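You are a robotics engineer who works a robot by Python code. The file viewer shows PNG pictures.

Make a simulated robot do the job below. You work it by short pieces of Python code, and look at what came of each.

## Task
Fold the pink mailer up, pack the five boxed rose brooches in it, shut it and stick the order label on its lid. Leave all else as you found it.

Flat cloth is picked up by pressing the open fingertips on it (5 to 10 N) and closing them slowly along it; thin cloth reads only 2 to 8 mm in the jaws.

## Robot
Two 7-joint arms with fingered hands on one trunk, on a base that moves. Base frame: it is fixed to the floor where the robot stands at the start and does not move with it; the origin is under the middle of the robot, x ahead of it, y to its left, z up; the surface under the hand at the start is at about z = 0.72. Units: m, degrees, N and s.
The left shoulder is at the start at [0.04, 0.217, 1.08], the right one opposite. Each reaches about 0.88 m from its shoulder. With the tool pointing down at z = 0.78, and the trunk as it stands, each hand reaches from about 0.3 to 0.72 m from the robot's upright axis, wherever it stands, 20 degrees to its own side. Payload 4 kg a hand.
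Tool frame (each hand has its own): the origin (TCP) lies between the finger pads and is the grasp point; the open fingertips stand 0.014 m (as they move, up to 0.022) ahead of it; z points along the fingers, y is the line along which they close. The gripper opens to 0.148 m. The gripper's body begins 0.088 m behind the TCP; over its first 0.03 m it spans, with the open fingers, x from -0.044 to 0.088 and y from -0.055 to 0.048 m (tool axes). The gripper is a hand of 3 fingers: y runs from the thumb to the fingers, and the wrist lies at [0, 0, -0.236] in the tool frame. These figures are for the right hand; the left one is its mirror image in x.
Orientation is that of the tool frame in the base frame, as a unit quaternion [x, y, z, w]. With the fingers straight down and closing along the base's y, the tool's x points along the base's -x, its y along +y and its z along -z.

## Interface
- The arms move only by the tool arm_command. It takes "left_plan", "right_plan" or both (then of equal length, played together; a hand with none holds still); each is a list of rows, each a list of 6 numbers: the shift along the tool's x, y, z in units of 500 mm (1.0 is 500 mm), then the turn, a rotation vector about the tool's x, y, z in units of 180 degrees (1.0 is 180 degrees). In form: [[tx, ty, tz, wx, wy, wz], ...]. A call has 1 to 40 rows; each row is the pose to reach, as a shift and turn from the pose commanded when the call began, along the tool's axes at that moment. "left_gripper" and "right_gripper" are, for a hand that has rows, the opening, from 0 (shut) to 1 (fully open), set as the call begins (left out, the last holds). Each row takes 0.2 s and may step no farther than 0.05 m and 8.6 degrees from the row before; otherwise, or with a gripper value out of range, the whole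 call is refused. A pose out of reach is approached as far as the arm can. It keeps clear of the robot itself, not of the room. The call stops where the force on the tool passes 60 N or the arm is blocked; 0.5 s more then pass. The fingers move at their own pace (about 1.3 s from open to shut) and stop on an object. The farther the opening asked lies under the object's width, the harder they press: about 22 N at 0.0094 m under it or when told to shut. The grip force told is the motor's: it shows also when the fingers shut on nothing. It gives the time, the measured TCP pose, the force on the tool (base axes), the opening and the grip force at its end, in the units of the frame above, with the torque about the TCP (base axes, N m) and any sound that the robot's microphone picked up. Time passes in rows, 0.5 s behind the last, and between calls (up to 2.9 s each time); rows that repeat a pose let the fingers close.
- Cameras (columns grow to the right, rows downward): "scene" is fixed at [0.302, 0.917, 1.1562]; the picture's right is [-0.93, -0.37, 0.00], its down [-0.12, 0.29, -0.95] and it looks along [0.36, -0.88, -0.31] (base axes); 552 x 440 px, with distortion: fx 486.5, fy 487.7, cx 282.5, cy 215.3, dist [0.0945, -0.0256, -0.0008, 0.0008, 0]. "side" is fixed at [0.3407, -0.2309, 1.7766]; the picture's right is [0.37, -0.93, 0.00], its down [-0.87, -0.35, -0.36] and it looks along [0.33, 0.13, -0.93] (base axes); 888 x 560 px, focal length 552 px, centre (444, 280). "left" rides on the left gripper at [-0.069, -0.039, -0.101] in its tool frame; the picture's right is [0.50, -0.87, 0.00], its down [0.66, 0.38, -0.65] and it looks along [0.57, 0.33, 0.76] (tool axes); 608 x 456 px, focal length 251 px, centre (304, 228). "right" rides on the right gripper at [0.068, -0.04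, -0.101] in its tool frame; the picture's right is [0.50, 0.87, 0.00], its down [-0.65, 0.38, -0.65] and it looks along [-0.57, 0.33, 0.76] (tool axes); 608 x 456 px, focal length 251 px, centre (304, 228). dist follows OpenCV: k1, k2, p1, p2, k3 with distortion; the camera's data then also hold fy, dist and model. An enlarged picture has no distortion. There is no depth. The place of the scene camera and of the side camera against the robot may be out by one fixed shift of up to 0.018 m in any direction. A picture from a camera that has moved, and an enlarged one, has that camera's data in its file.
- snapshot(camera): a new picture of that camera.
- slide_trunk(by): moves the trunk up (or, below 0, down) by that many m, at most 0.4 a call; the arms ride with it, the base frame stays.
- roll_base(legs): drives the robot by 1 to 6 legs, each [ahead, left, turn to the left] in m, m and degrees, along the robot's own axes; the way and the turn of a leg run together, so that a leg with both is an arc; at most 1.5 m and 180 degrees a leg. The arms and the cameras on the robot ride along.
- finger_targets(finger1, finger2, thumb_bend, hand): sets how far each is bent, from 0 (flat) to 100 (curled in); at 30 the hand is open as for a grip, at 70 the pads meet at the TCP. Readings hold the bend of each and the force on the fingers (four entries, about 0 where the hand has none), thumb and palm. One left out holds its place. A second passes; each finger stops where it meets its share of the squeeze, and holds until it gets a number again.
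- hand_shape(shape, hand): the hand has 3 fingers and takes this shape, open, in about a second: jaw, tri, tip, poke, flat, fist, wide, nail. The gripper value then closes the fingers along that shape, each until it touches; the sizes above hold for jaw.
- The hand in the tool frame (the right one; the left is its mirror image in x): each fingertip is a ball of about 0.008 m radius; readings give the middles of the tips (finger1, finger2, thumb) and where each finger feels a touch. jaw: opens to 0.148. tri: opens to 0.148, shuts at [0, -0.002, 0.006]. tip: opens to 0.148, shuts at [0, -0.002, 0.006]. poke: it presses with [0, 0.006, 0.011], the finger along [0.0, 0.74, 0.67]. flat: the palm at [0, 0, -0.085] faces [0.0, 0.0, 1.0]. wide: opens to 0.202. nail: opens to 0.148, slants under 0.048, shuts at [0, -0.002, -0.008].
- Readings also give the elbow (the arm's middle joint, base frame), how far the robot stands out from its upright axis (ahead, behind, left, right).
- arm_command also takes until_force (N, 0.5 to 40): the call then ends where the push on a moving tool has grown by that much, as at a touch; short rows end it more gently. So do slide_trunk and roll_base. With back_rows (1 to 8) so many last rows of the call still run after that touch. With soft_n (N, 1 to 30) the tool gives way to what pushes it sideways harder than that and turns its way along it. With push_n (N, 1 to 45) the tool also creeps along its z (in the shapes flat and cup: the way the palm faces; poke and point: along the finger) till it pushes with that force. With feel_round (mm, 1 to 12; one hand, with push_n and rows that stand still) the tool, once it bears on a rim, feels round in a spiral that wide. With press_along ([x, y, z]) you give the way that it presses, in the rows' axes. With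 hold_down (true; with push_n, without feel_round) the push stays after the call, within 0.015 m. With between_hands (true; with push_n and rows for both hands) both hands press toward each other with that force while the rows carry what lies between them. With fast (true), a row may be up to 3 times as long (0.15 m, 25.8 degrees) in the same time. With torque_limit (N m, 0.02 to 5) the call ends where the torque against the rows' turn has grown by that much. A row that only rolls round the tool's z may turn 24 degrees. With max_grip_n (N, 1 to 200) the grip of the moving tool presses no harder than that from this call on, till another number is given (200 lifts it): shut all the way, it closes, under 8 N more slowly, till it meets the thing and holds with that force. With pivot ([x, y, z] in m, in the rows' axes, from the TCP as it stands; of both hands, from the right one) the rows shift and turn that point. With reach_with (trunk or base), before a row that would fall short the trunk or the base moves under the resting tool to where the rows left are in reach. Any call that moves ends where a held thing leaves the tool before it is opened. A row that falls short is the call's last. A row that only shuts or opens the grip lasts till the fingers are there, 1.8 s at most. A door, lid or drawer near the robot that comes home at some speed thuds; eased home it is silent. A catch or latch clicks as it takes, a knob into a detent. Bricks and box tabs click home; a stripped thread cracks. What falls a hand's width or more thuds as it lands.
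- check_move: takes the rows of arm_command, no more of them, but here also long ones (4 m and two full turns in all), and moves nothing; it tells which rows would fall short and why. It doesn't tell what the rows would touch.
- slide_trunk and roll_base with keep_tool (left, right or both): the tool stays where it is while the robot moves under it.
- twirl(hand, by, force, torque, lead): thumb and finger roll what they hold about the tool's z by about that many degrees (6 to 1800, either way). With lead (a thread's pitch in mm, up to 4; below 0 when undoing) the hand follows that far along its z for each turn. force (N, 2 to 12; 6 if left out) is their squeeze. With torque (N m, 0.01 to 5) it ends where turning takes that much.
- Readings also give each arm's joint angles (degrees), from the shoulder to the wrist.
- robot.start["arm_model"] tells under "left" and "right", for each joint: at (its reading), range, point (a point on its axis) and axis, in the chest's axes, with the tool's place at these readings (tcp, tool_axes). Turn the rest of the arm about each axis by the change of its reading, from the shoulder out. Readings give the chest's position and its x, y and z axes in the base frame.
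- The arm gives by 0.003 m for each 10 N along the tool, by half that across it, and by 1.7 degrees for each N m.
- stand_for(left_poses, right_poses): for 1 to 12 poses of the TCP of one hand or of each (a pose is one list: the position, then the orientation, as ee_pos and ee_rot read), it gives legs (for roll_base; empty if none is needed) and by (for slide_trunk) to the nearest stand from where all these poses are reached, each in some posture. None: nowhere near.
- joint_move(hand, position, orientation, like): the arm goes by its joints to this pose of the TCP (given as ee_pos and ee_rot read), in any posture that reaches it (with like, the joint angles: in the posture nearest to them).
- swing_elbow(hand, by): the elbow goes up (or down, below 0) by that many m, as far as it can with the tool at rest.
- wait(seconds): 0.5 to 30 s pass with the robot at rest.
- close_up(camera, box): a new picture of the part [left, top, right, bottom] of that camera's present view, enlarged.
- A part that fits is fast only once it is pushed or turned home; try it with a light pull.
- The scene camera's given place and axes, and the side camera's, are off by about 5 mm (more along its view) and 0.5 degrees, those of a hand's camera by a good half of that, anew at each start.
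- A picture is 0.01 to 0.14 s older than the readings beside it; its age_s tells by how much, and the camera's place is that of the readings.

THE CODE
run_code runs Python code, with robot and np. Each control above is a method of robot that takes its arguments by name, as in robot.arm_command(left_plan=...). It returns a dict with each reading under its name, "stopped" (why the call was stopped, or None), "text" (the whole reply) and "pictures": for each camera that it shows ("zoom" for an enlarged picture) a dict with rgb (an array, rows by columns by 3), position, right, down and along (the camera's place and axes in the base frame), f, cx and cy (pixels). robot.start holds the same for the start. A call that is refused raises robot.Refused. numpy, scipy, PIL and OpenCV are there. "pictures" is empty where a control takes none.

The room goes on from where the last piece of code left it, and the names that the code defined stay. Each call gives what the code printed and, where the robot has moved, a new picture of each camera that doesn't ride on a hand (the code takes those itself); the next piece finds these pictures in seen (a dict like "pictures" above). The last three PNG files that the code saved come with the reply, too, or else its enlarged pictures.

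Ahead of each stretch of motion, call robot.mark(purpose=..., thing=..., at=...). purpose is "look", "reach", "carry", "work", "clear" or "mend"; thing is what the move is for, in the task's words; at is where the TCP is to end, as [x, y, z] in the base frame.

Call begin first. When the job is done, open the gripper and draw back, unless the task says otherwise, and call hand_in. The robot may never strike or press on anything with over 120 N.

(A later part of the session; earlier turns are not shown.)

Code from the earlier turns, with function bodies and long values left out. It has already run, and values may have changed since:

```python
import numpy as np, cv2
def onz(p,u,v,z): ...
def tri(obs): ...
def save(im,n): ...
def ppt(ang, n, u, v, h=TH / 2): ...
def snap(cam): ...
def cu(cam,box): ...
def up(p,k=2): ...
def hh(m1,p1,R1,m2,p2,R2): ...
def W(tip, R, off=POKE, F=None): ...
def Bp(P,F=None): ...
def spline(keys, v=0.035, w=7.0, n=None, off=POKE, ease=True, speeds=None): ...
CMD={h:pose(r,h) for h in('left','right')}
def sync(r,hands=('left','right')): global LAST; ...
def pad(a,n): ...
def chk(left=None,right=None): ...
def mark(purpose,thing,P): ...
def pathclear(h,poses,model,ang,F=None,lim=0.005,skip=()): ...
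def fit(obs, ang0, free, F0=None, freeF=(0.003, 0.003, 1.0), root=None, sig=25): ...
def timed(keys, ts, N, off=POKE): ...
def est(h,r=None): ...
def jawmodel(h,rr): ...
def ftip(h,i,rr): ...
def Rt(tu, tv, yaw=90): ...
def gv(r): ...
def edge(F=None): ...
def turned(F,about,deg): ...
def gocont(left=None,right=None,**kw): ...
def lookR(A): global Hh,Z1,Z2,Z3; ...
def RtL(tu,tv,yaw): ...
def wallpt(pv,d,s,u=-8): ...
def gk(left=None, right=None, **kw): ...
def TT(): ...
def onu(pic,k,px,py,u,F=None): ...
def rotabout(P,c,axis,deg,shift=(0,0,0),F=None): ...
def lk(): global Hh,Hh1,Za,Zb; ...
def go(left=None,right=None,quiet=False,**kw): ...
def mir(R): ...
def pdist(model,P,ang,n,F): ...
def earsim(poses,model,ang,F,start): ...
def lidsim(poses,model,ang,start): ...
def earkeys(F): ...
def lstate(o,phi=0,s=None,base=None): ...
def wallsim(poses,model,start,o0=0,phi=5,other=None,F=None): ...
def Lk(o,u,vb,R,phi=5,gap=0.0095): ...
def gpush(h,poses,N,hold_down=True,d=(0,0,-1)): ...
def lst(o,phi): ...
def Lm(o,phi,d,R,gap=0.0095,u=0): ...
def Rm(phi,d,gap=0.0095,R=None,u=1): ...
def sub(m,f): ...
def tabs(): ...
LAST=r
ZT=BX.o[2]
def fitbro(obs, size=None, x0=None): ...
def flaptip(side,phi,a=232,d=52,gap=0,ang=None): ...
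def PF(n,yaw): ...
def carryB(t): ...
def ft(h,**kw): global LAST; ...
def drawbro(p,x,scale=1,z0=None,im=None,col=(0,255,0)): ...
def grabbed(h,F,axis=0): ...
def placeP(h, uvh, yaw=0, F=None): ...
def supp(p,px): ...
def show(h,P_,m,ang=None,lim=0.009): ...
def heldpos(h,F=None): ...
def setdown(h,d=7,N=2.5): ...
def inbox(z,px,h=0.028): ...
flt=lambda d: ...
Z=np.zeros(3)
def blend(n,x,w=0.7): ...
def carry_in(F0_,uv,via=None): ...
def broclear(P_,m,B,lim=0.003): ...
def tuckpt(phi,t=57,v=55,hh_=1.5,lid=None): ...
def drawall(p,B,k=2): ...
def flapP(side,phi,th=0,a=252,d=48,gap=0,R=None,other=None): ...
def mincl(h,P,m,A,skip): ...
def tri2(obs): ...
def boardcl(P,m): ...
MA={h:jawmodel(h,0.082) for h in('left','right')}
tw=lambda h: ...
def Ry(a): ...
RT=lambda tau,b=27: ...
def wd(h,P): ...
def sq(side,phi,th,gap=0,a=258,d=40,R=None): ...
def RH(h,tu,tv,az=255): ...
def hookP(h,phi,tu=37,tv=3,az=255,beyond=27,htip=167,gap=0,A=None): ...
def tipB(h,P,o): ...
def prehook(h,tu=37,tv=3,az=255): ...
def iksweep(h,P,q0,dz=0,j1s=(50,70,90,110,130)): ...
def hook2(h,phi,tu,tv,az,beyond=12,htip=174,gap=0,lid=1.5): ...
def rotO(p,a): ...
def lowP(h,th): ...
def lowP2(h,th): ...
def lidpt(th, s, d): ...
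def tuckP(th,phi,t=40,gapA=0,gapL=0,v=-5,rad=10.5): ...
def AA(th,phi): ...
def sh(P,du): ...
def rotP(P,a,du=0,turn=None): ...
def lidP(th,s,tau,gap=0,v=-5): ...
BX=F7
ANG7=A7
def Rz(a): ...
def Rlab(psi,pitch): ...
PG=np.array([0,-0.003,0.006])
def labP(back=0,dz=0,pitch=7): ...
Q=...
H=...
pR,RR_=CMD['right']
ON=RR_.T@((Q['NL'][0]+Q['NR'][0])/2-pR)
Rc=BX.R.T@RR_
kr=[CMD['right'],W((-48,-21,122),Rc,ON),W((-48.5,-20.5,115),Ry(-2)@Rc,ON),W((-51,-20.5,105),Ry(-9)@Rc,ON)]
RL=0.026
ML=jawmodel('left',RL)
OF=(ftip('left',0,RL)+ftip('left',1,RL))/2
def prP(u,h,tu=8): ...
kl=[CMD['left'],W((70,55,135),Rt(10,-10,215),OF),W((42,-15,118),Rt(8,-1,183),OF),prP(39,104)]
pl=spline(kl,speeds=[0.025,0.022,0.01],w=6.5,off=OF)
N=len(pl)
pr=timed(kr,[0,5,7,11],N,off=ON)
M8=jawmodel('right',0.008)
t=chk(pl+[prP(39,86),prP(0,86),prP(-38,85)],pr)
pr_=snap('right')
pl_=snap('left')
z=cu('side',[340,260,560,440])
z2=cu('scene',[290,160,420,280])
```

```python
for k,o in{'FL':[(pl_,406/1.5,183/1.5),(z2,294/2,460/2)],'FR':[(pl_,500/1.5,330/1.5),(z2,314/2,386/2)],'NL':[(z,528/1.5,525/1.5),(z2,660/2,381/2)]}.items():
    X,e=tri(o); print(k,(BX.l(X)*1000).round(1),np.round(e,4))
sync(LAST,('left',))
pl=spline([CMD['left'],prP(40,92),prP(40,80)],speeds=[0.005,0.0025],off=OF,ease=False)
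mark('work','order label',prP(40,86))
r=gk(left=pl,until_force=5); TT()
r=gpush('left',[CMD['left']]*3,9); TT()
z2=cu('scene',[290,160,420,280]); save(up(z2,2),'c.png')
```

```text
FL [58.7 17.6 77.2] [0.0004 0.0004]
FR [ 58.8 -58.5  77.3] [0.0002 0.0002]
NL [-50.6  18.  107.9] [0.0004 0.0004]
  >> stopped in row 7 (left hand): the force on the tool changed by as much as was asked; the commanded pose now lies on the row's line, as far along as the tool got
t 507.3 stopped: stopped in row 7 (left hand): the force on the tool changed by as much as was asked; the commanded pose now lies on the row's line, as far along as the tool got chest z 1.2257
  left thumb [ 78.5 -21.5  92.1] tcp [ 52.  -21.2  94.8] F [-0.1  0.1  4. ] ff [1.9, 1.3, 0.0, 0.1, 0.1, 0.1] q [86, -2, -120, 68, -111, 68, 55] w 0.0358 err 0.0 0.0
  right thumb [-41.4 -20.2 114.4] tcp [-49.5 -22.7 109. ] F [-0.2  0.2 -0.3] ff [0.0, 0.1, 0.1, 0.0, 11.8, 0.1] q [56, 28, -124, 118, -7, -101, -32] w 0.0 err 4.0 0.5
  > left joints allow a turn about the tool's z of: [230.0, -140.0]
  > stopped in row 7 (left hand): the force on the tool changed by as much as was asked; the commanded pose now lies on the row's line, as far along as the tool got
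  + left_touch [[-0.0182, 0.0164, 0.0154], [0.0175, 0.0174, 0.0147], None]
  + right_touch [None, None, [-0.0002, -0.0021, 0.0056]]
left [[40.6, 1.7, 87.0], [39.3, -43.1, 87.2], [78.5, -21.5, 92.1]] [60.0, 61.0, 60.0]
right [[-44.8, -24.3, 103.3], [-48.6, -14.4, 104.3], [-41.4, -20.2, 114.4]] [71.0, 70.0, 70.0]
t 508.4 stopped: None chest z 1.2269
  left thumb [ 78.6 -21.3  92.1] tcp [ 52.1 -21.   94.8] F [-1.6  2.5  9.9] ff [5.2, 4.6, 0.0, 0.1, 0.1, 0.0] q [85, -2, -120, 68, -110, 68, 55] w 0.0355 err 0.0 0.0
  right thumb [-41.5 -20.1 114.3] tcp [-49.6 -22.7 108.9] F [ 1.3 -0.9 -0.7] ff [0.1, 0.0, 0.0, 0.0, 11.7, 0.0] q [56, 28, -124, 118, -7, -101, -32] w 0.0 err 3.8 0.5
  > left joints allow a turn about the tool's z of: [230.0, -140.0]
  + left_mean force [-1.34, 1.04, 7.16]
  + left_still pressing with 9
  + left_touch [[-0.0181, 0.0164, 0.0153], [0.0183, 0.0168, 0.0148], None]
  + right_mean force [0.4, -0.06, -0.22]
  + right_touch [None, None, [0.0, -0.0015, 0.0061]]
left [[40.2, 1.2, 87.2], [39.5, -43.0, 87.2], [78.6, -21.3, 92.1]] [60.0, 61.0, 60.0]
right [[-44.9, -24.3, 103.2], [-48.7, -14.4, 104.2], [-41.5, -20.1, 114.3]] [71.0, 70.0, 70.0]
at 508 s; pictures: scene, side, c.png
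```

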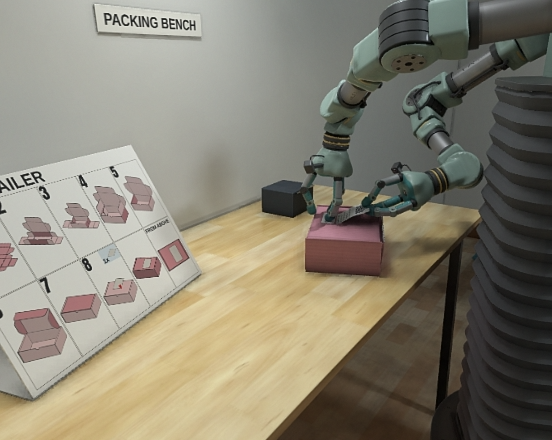

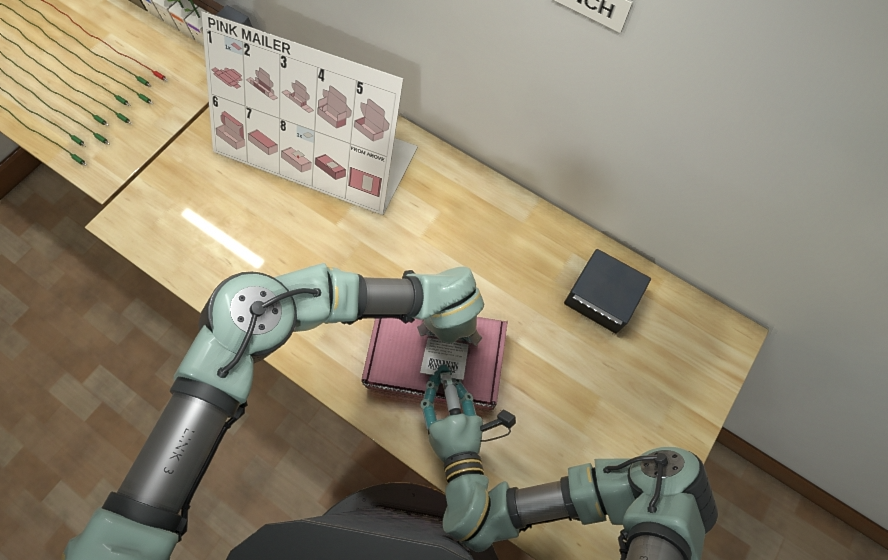

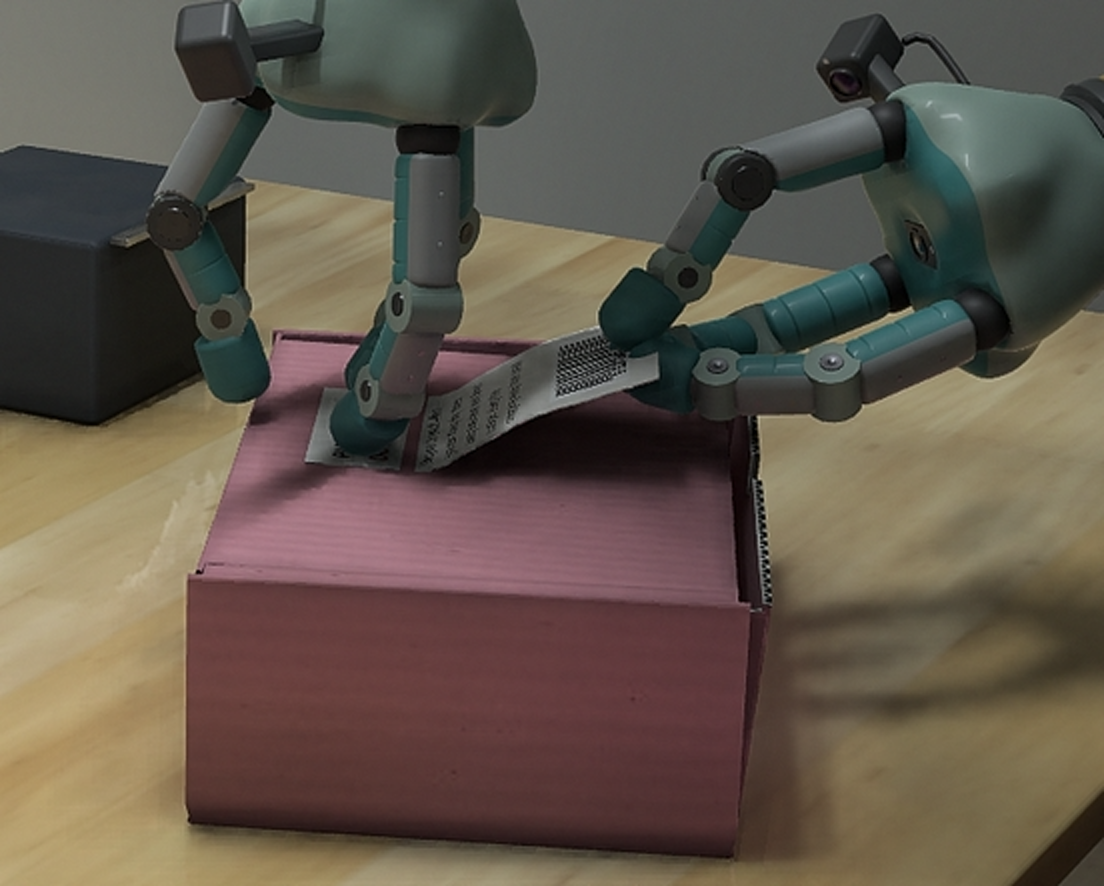

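```python
sync(LAST,('right',)); g0=tipB('right',CMD['right'],PG); Rc=Bp(CMD['right'])[1]
kr=[CMD['right'],W(g0+[-5,-2,4],Rc,PG),W(g0+[-24,-18,12],Rz(8)@Rc,PG),W(g0+[-28,-120,50],Rz(14)@Ry(-12)@Rc,PG)]
pr=spline(kr,speeds=[0.003,0.009,0.024],w=5,off=PG); M30=jawmodel('right',0.028)
print(len(pr),pathclear('right',pr[2:],M30,ANG7,lim=0.012),min(wd('right',P) for P in pr)); t=chk(right=pr); print(t[:200])
if t.startswith('every'):
    mark('clear','order label',pr[-1])
    r=gk(right=pr,right_gripper=gv(0.028)); TT()
    z2=cu('scene',[290,160,420,280]); save(up(z2,2),'c.png')
    z=cu('side',[340,260,560,440]); save(up(z,1.5),'a.png')
```

```text
12 {'F:f1prox': (7.4, 0), 'F:f1mid': (9.5, 0)} 0.328
every row is in reach
right fingertips at the last pose, as now bent (base frame): [[0.526, -0.297, 0.872], [0.519, -0.29, 0.874], [0.529, -0.291, 0.882]]
t 513.4 stopped: None chest z 1.2274
  left thumb [ 79.4 -23.2  93.4] tcp [ 52.9 -23.   96. ] F [-1.2 -0.2  8.7] ff [3.0, 6.2, 0.0, 0.1, 0.0, 0.0] q [85, -2, -120, 68, -110, 68, 55] w 0.0347 err 2.5 0.2
  right thumb [ -57.4 -138.3  180.7] tcp [ -75.5 -145.   159.3] F [-0.9 -0.5 -0.6] ff [0.0, 0.0, 0.1, 0.0, 0.1, 0.0] q [69, 61, -124, 132, -21, -52, -54] w 0.0405 err 1.9 0.4
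  > right joints allow a turn about the tool's z of: [350.0, -130.0]
  + left_still pressing with 9
  + left_touch [[-0.0187, 0.016, 0.0146], [0.0188, 0.0167, 0.0146], None]
left [[41.8, 0.3, 88.0], [39.7, -45.1, 87.6], [79.4, -23.2, 93.4]] [60.0, 60.0, 60.0]
right [[-66.0, -163.4, 140.2], [-90.7, -122.7, 148.3], [-57.4, -138.3, 180.7]] [59.0, 59.0, 59.0]
at 513 s; pictures: scene, side, c.png, a.png
```

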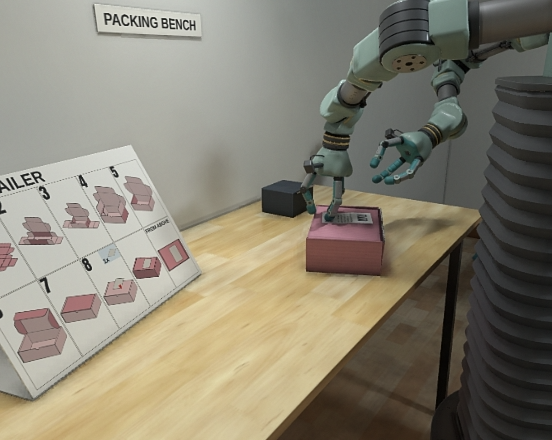

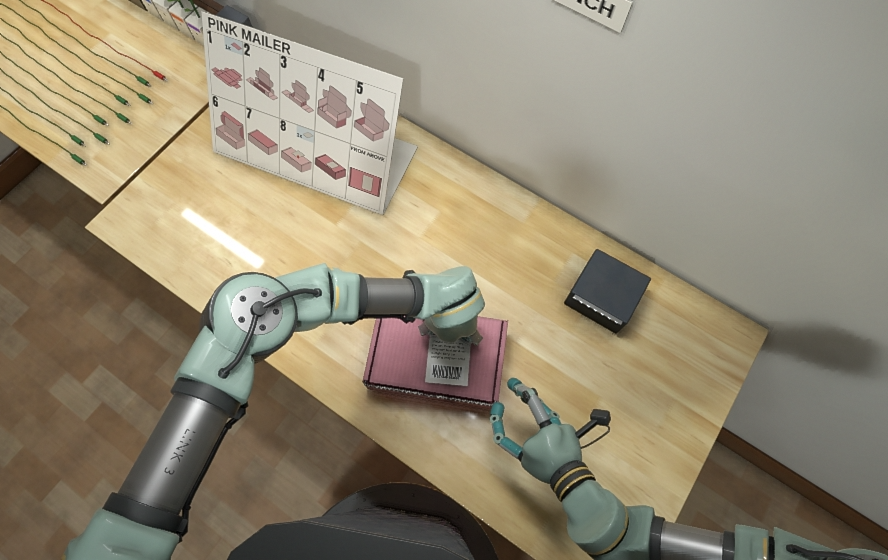

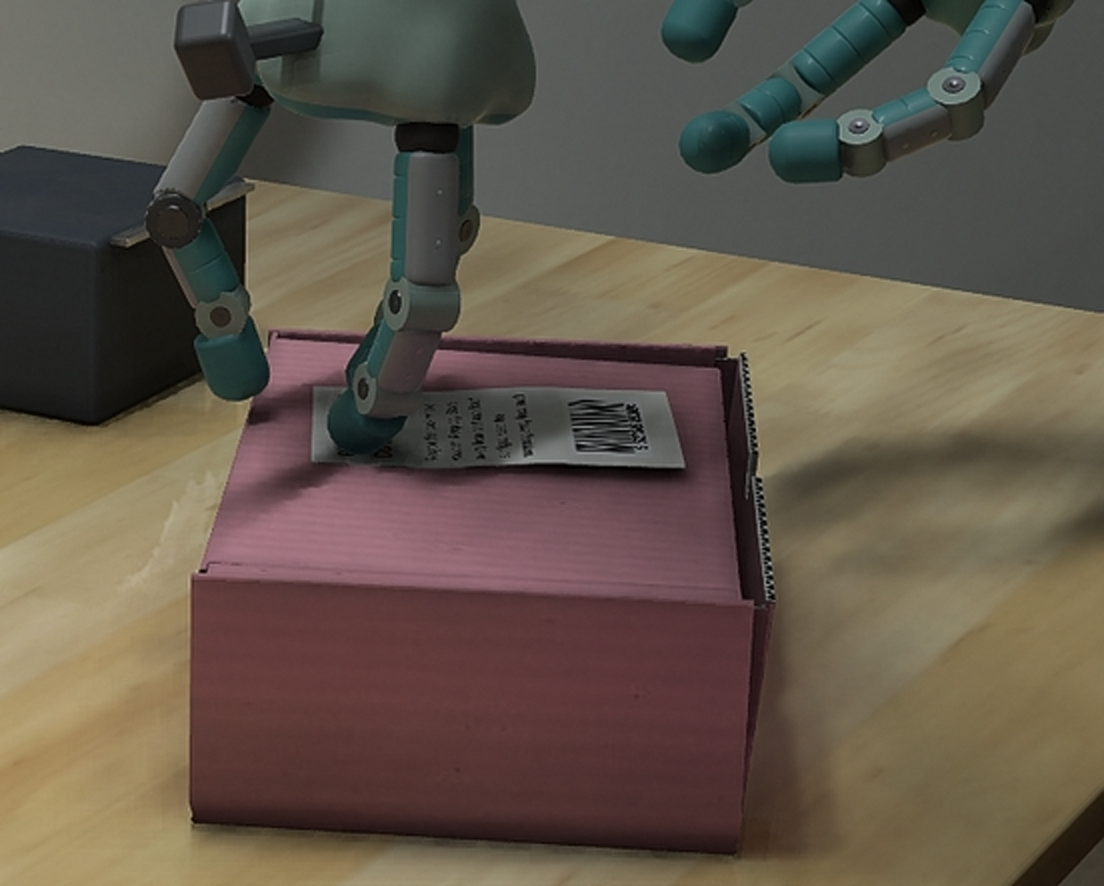

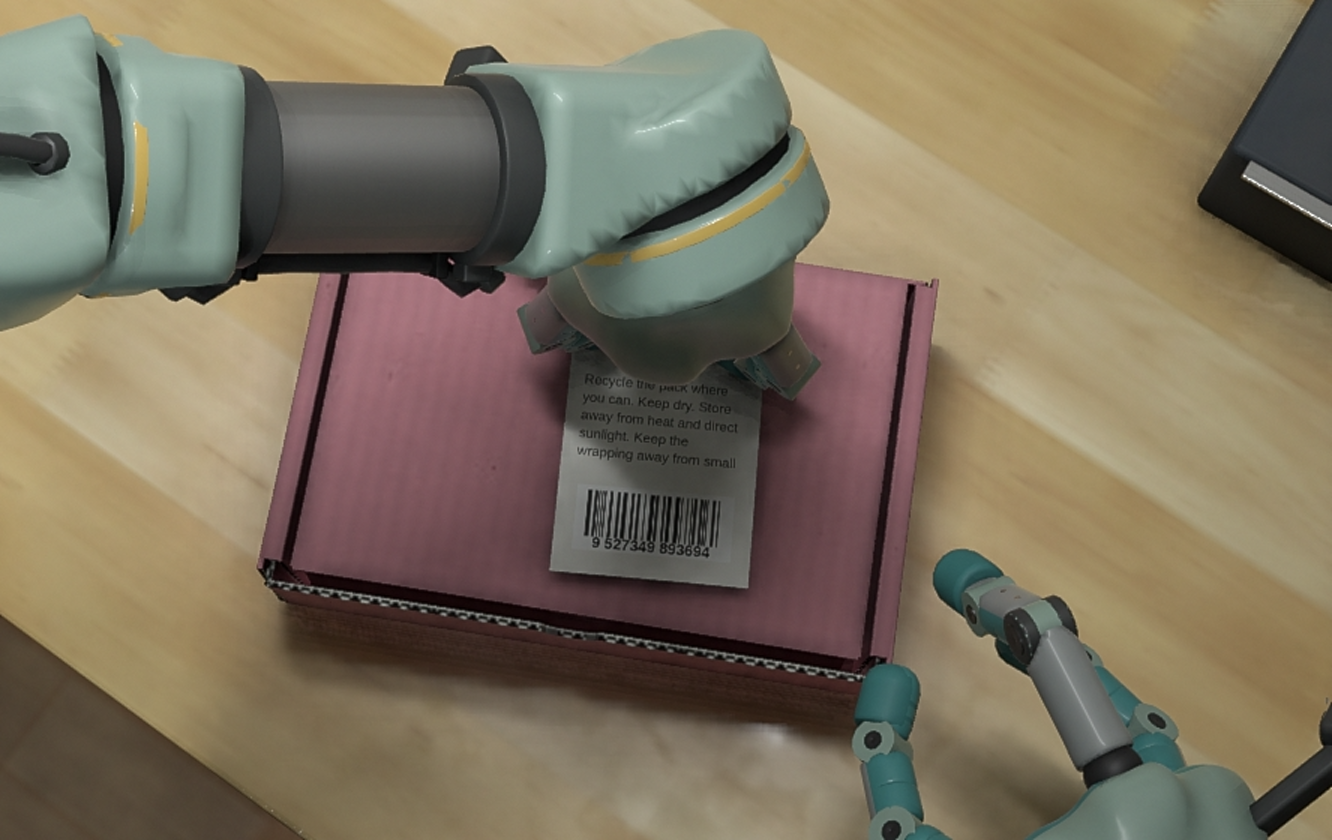

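```python
def pressat(u,v,h0,N=11):
    sync(LAST,('left',)); CMD['left']=est('left'); a=tipB('left',CMD['left'],OF); R=Rt(8,0,183)
    pl=spline([CMD['left'],W(a+[-2,0,9],R,OF),W((u+5,v,h0+11),R,OF),W((u,v,h0+3),R,OF)],speeds=[0.006,0.012,0.006],off=OF,ease=False)
    mark('work','order label',W((u,v,h0),R,OF))
    r=gk(left=pl)
    r=gpush('left',[CMD['left']]*5,N,hold_down=False); TT(); return r
r=pressat(2,-25,86)
z2=cu('scene',[290,160,420,280]); save(up(z2,2),'b.png')
r=pressat(-37,-27,85)
z2=cu('scene',[290,160,420,280]); save(up(z2,2),'c.png')
```

```text
t 515.2 stopped: None chest z 1.227
  left thumb [ 42.1 -21.   92.2] tcp [ 15.6 -22.2  94.7] F [ 0.2  0.5 -0.1] ff [0.0, 0.1, 0.0, 0.1, 0.0, 0.0] q [87, 0, -121, 80, -116, 68, 69] w 0.0357 err 3.3 0.2
  right thumb [ -57.3 -138.5  181.1] tcp [ -75.5 -145.2  159.7] F [-0.1  0.2 -0.5] ff [0.1, 0.1, 0.1, 0.0, 0.1, 0.1] q [69, 61, -124, 132, -20, -52, -54] w 0.0405 err 1.9 0.4
  > left joints allow a turn about the tool's z of: [240.0, -130.0]
t 516.9 stopped: None chest z 1.2281
  left thumb [ 40.7 -20.7  91.7] tcp [ 14.2 -21.9  94.3] F [-0.6  0.9 11.1] ff [8.5, 3.6, 0.0, 0.1, 0.0, 0.0] q [86, 0, -121, 79, -116, 68, 69] w 0.0357 err 0.0 0.0
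  right thumb [ -58.6 -137.4  180.5] tcp [ -76.8 -144.1  159.1] F [ 0.2 -0.1  0.3] ff [0.0, 0.0, 0.0, 0.0, 0.0, 0.0] q [69, 61, -124, 132, -21, -52, -54] w 0.0405 err 1.1 0.4
  > left joints allow a turn about the tool's z of: [240.0, -130.0]
  + left_mean force [-1.67, 0.99, 9.91]
  + left_touch [[-0.0188, 0.0159, 0.0147], [0.0204, 0.0162, 0.0154], None]
  + right_mean force [-0.12, -0.29, -0.25]
left [[1.8, -0.6, 87.5], [3.4, -46.1, 86.3], [40.7, -20.7, 91.7]] [61.0, 60.0, 60.0]
right [[-67.2, -162.5, 140.0], [-91.9, -121.8, 148.1], [-58.6, -137.4, 180.5]] [59.0, 59.0, 59.0]
t 518.6 stopped: None chest z 1.2277
  left thumb [  2.7 -26.7  91.6] tcp [-23.8 -28.   94.2] F [-0.1  0.1  0. ] ff [0.1, 0.0, 0.0, 0.1, 0.0, 0.0] q [87, 0, -121, 88, -121, 69, 78] w 0.0357 err 2.5 0.2
  right thumb [ -57.5 -137.8  181.6] tcp [ -75.7 -144.5  160.2] F [-0.4  0.2 -0.6] ff [0.0, 0.0, 0.1, 0.1, 0.0, 0.0] q [69, 61, -124, 132, -20, -52, -54] w 0.0405 err 1.3 0.3
  > left joints allow a turn about the tool's z of: [250.0, -120.0]
t 519.8 stopped: None chest z 1.2271
  left thumb [  2.6 -26.1  88.6] tcp [-23.9 -27.3  91.4] F [-2.6  1.  11. ] ff [7.0, 4.1, 0.0, 0.0, 0.0, 0.1] q [87, 0, -121, 87, -120, 69, 77] w 0.0365 err 0.0 0.0
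  right thumb [ -57.7 -137.7  181.6] tcp [ -75.8 -144.4  160.2] F [0.4 0.4 0.2] ff [0.0, 0.1, 0.0, 0.0, 0.0, 0.0] q [69, 61, -124, 132, -21, -51, -54] w 0.0405 err 1.1 0.3
  > left joints allow a turn about the tool's z of: [250.0, -120.0]
  + left_mean force [-1.98, 0.94, 8.65]
  + left_touch [[-0.019, 0.0169, 0.0143], [0.0181, 0.0162, 0.015], None]
  + right_mean force [-0.17, 0.06, -0.12]
left [[-37.5, -3.9, 84.7], [-35.1, -50.1, 84.5], [2.6, -26.1, 88.6]] [60.0, 61.0, 60.0]
right [[-66.2, -162.9, 141.1], [-91.0, -122.2, 149.2], [-57.7, -137.7, 181.6]] [59.0, 59.0, 59.0]
at 520 s; pictures: scene, side, b.png, c.png
```

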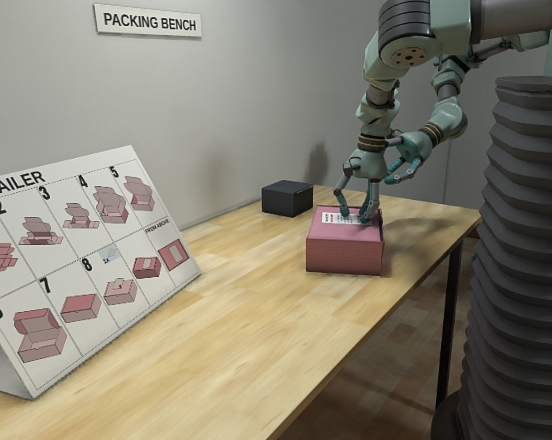

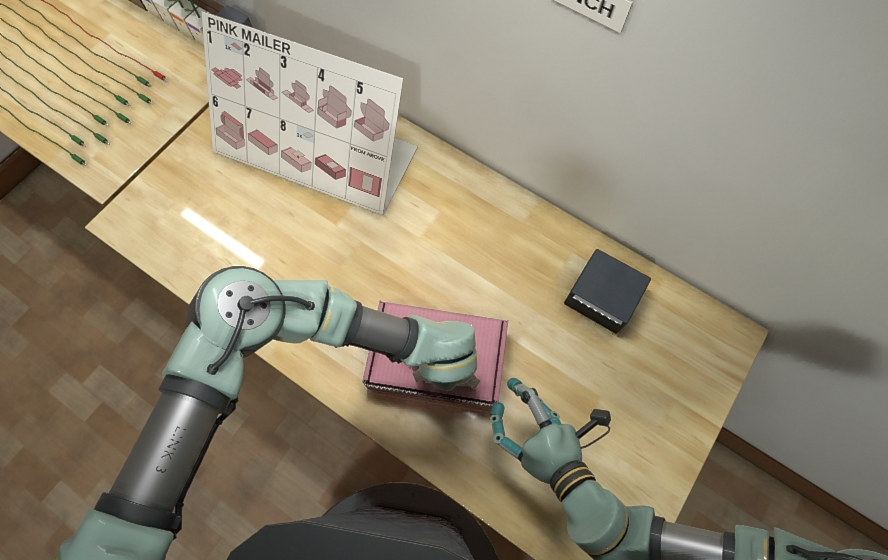

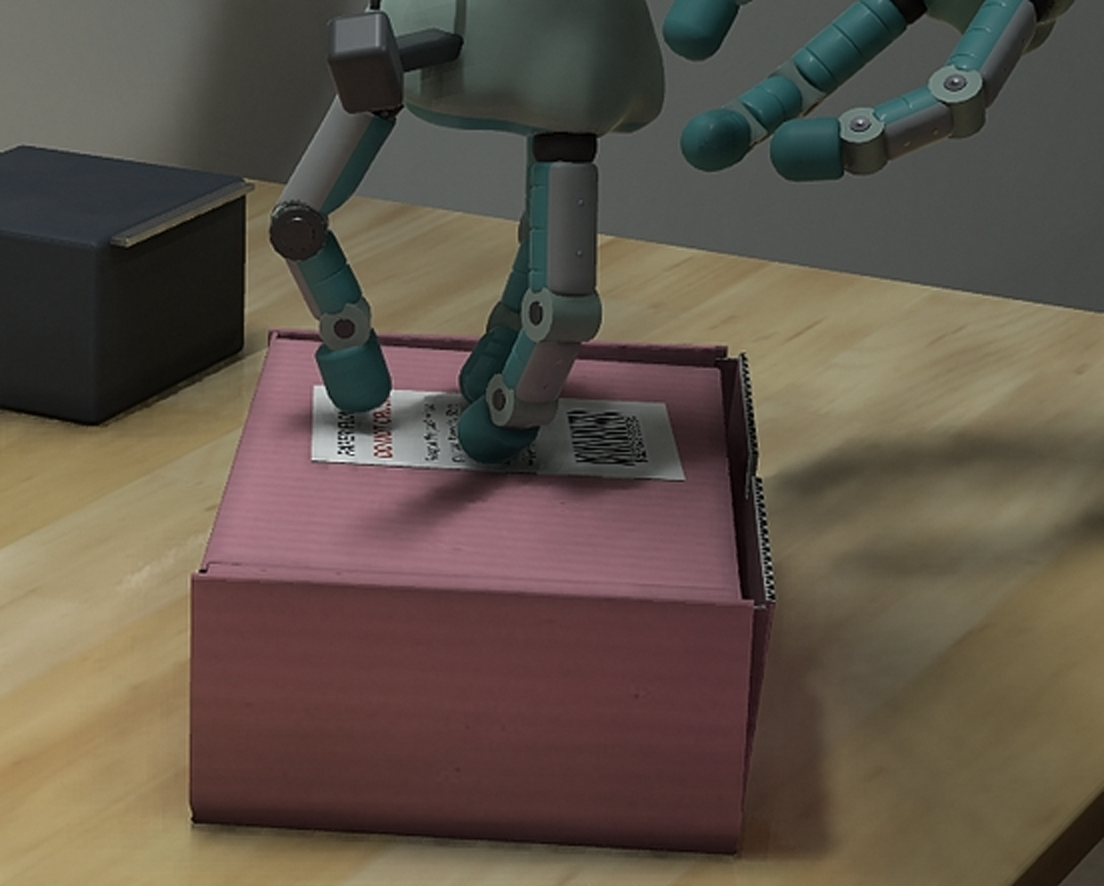

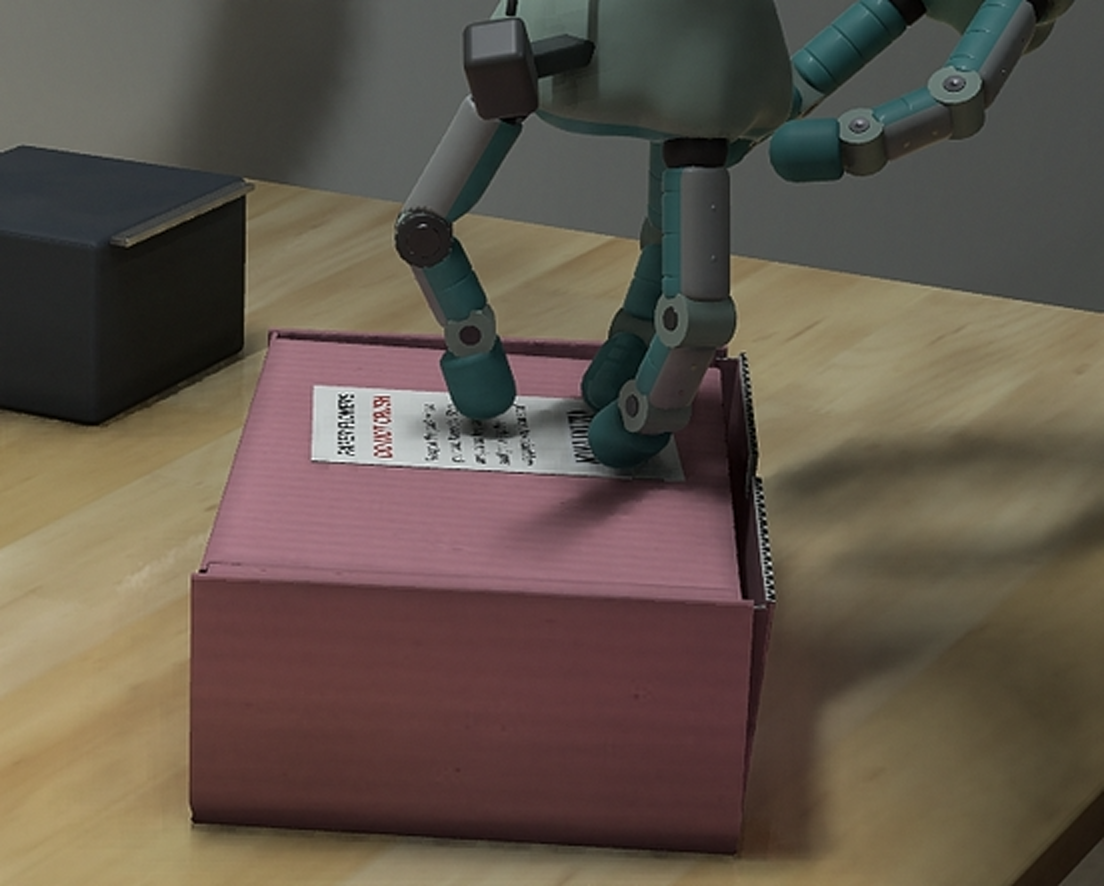

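```python
sync(LAST); CMD['left']=est('left'); a=tipB('left',CMD['left'],Z); R=Bp(CMD['left'])[1]
kl=[CMD['left'],W(a+[0,4,30],R,Z),W((-20,90,175),Rt(8,-6,190),Z),W((-20,215,200),Rt(8,-10,200),Z)]
pl=spline(kl,speeds=[0.014,0.035,0.035],off=Z)
g=tipB('right',CMD['right'],Z); Rr=Bp(CMD['right'])[1]
pr=spline([CMD['right'],W(g+[20,-95,25],Ry(-14)@Rr,Z)],v=0.02,w=4,off=Z)
print(len(pl),len(pr),pathclear('left',pl[2:],MA['left'],ANG7,lim=0.02),pathclear('right',pr,MA['right'],ANG7,lim=0.02),min(hh(MA['left'],*Bp(a_),MA['right'],*Bp(b_))[0] for a_,b_ in zip(pl[2:],pad(pr,len(pl))[2:])))
t=chk(pl,pr); print(t[:200])
```

```text
12 8 {} {} 53
every row is in reach
left fingertips at the last pose, as now bent (base frame): [[0.48, 0.078, 0.907], [0.503, 0.04, 0.917], [0.525, 0.079, 0.914]]
right fingertips at the last pose, as now bent (ba
at 520 s; pictures: scene, side
```

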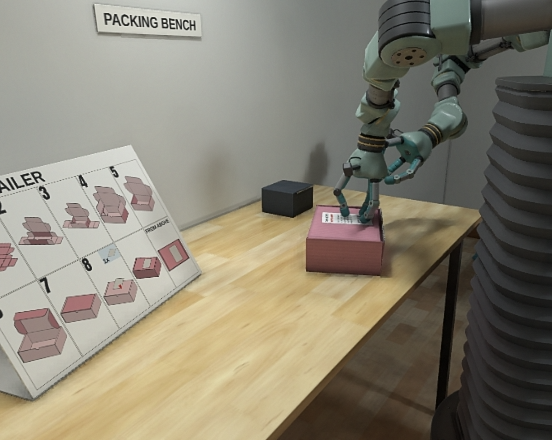

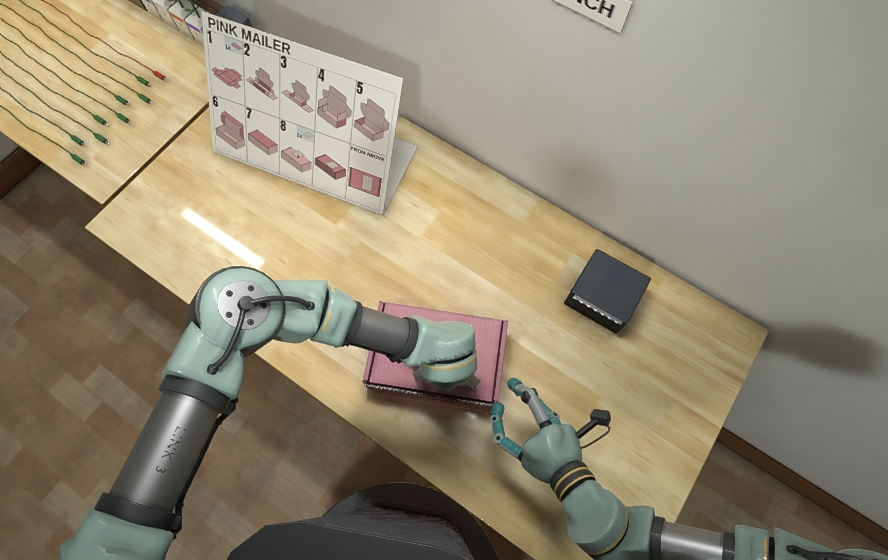

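```python
mark('clear','order label and pink mailer',pl[-1])
r=gk(pl[:4],pr[:4])
r=gk(pl[4:],pr[4:],left_gripper=1.0,right_gripper=1.0); TT()
z=cu('side',[345,285,525,425]); save(up(z,1.5),'a.png')
z2=cu('scene',[290,180,400,285]); save(up(z2,2),'c.png')
```

```text
t 521.9 stopped: None chest z 1.2251
  left thumb [  1.6 -13.5 127.7] tcp [-24.9 -15.3 130.3] F [0.6 0.3 0.6] ff [0.1, 0.1, 0.1, 0.0, 0.0, 0.0] q [91, 4, -119, 94, -120, 71, 80] w 0.0354 err 2.3 0.5
  right thumb [ -45.4 -184.   191.8] tcp [ -66.1 -190.7  172.8] F [-0.5  0.   0.3] ff [0.0, 0.0, 0.0, 0.0, 0.0, 0.0] q [79, 69, -126, 131, -11, -34, -64] w 0.0405 err 1.2 0.1
  > left joints allow a turn about the tool's z of: [260.0, -120.0]
  > right joints allow a turn about the tool's z of: [330.0, -130.0]
t 524.0 stopped: None chest z 1.2261
  left thumb [ 57.  243.8 200.4] tcp [-20.2 216.6 200. ] F [-0.3  0.2 -0.2] ff [0.1, 0.0, 0.1, 0.0, 0.0, 0.0] q [100, 46, -120, 114, -114, 63, 71] w 0.1472 err 1.6 0.4
  right thumb [   3.1 -223.9  240. ] tcp [ -56.1 -237.7  185.1] F [0.  0.6 0.6] ff [0.1, 0.0, 0.0, 0.0, 0.1, 0.0] q [97, 74, -137, 126, 9, -16, -84] w 0.147 err 1.7 0.2
  > left joints allow a turn about the tool's z of: [250.0, -110.0]
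  > right joints allow a turn about the tool's z of: [310.0, -100.0]
left [[-81.2, 267.2, 176.2], [-34.5, 135.6, 206.4], [57.0, 243.8, 200.4]] [30.0, 30.0, 30.0]
right [[-47.6, -300.8, 130.6], [-113.8, -181.2, 172.8], [3.1, -223.9, 240.0]] [30.0, 30.0, 30.0]
at 524 s; pictures: scene, side, a.png, c.png
```

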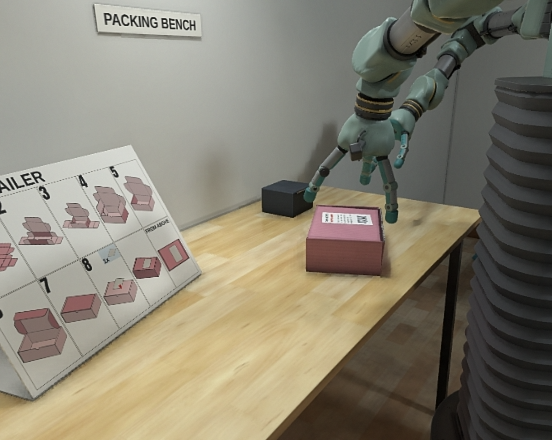

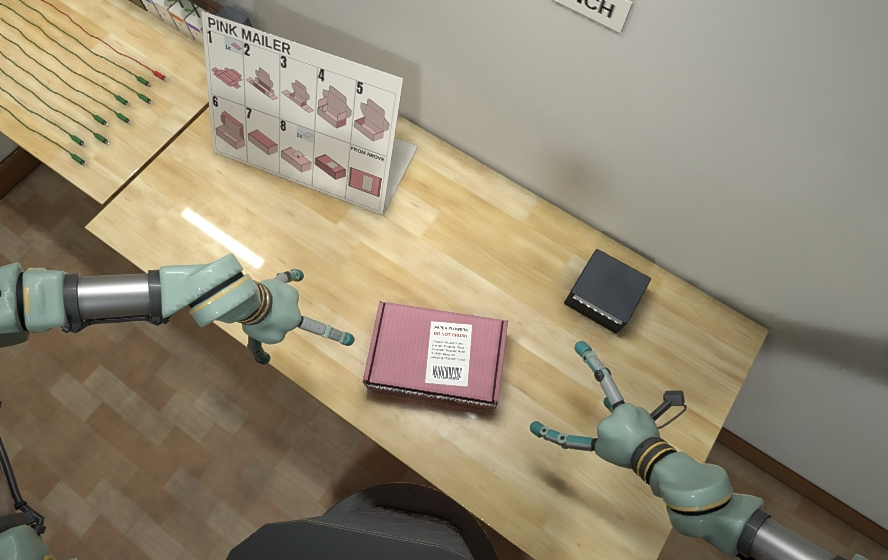

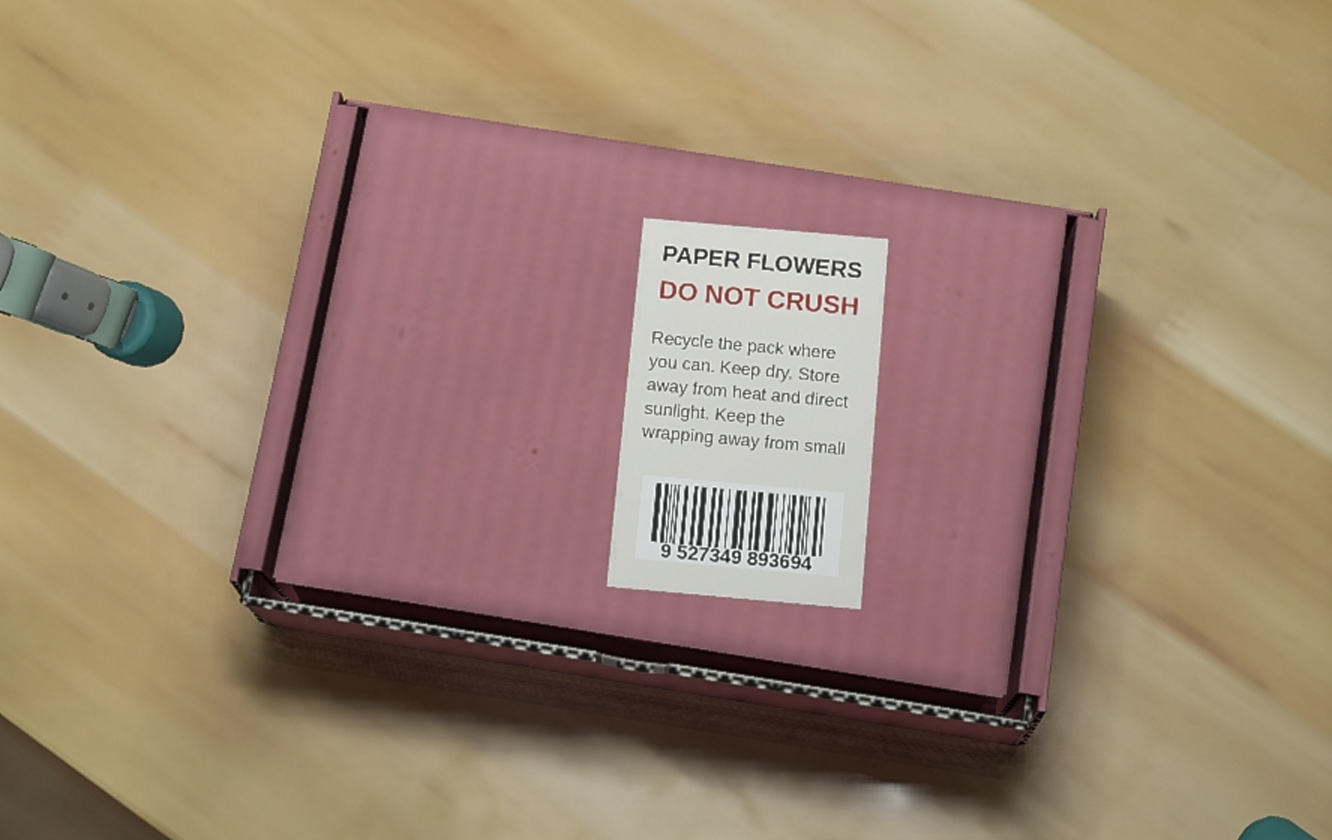

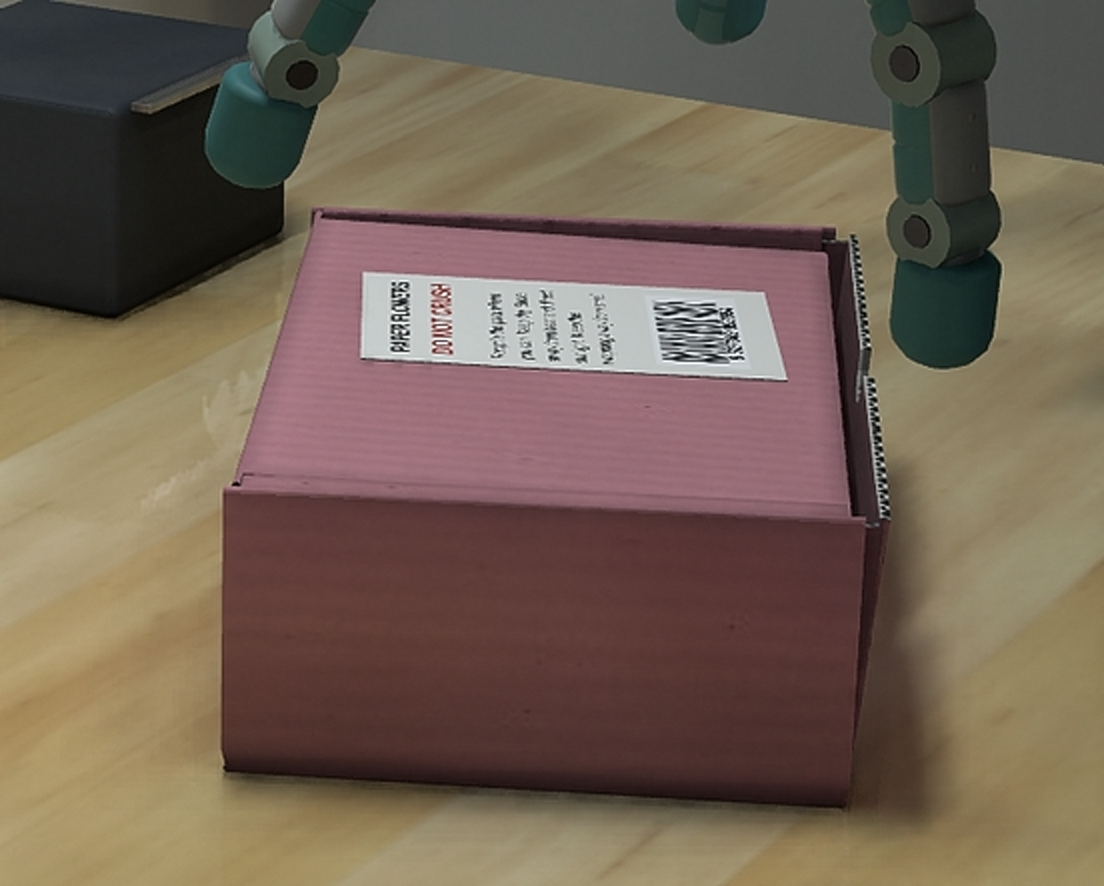

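```python
za=z2; r=robot.wait(seconds=5.0); sync(r)
z2=cu('scene',[290,180,400,285]); z=cu('side',[345,285,525,425])
d=np.abs(cv2.GaussianBlur(z2['rgb'],(7,7),0).astype(int)-cv2.GaussianBlur(za['rgb'],(7,7),0).astype(int))[100:410,105:450]; print('max change on box',d.max(),d.mean().round(2))
obs=[(z2,2,'base',76.3,120,0,224,770),(z2,2,'base',-76.3,120,0,847,807),(z2,2,'F',-150.6,117,1.5,884,521),(z2,2,'F',-150.6,-117,1.5,853,236),(z,1.5,'F',-150.6,117,1.5,243,600),(z,1.5,'F',-150.6,-117,1.5,1030,726),(z,1.5,'lid',150,108.7,0,367,105),(z,1.5,'lid',150,-108.7,0,1068,212),(z,1.5,'lid',298.5,108.7,0,275,580),(z,1.5,'lid',298.5,-108.7,0,1008,697),(z2,2,'lid',298.5,-108.7,0,827,253)]
F8,A8,_=fit(obs,ANG7,['B','lid','F'],freeF=(0.02,0.02,5)); print('edge',edge(F8))
for a_,b_ in[((644,218),(360,358)),((888,239),(364,272)),((861,609),(765,293)),((607,586),(787,380))]:
    print((F8.l(tri([(z,a_[0]/1.5,a_[1]/1.5),(z2,b_[0]/2,b_[1]/2)])[0])*1000).round(1))
s0=robot.start['pictures']; save(np.vstack([s0['side']['rgb'],snap('side')['rgb']]),'a.png'); save(np.hstack([s0['scene']['rgb'],snap('scene')['rgb']]),'b.png')
```

```text
max change on box 5 0.28
shift [ 1.2 -1.9  0. ] turn 0.71 {'B': 91.7, 'lid': 89.8, 'fR': 90.0, 'F': 85.4, 'eFR': 90.0, 'eBR': 90.0, 'eFL': 90.0, 'eBL': 90.0, 'oR': 90.0, 'sR': 82.0, 'iR': 98.0, 'oL': 90.0, 'sL': 80.0, 'iL': 100.0, 'fL': 90.0, 'tuck': 90.0} res mm [0.8, 0.6, -0.9, 0.3, 0.3, -0.6, -0.3, 0.2, 0.2, -0.1, -0.4, 0.1, 2.3, 1.0, -0.8, 0.6, 0.9, -0.2, -1.4, -0.3, -0.6, -0.1]
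edge [-228, -181, -135, -80]
[52.1 19.4 77.6]
[ 57.  -55.8  78.1]
[-56.1 -63.8  74.1]
[-61.   11.6  74. ]
at 529 s; pictures: scene, side, a.png, b.png
```

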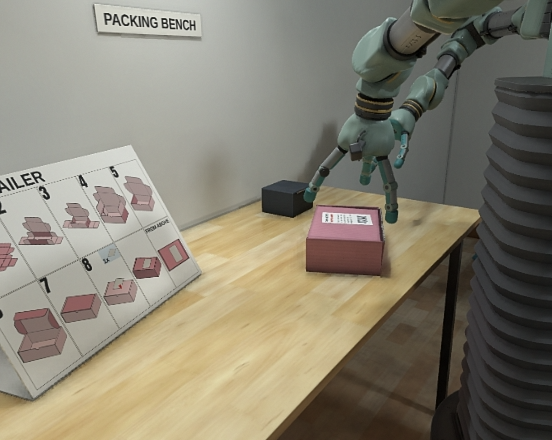

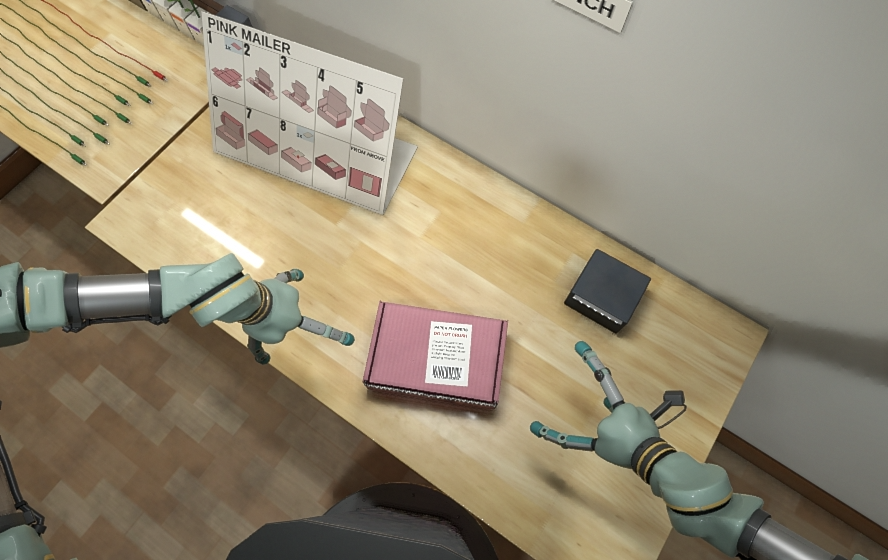

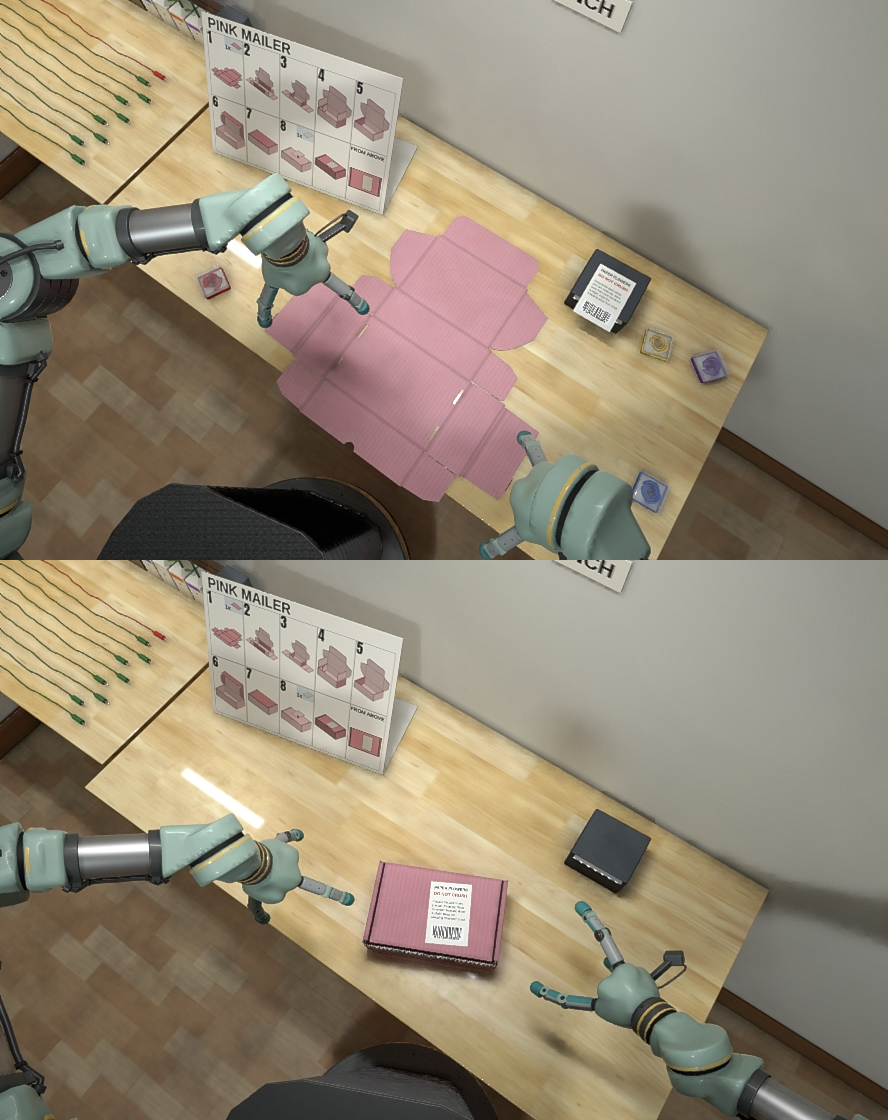

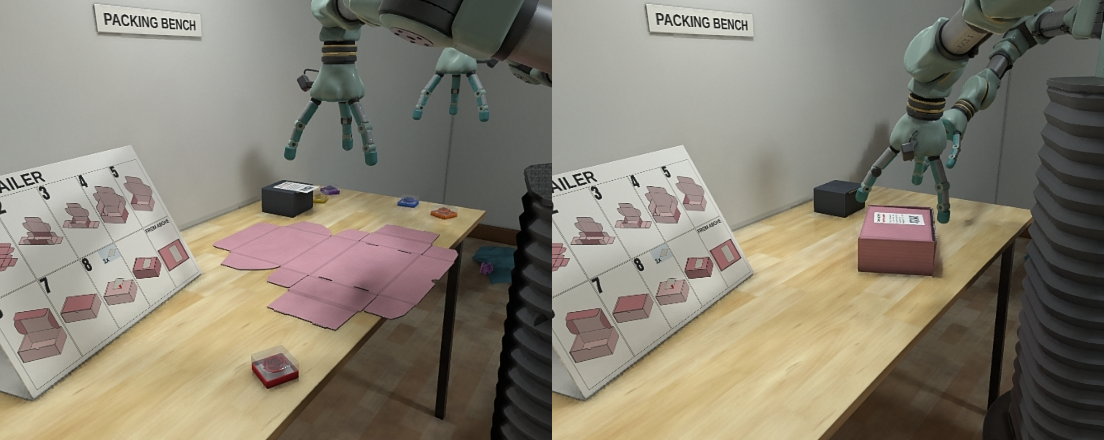

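Request:
hand_in()

```text
Handed in.
```

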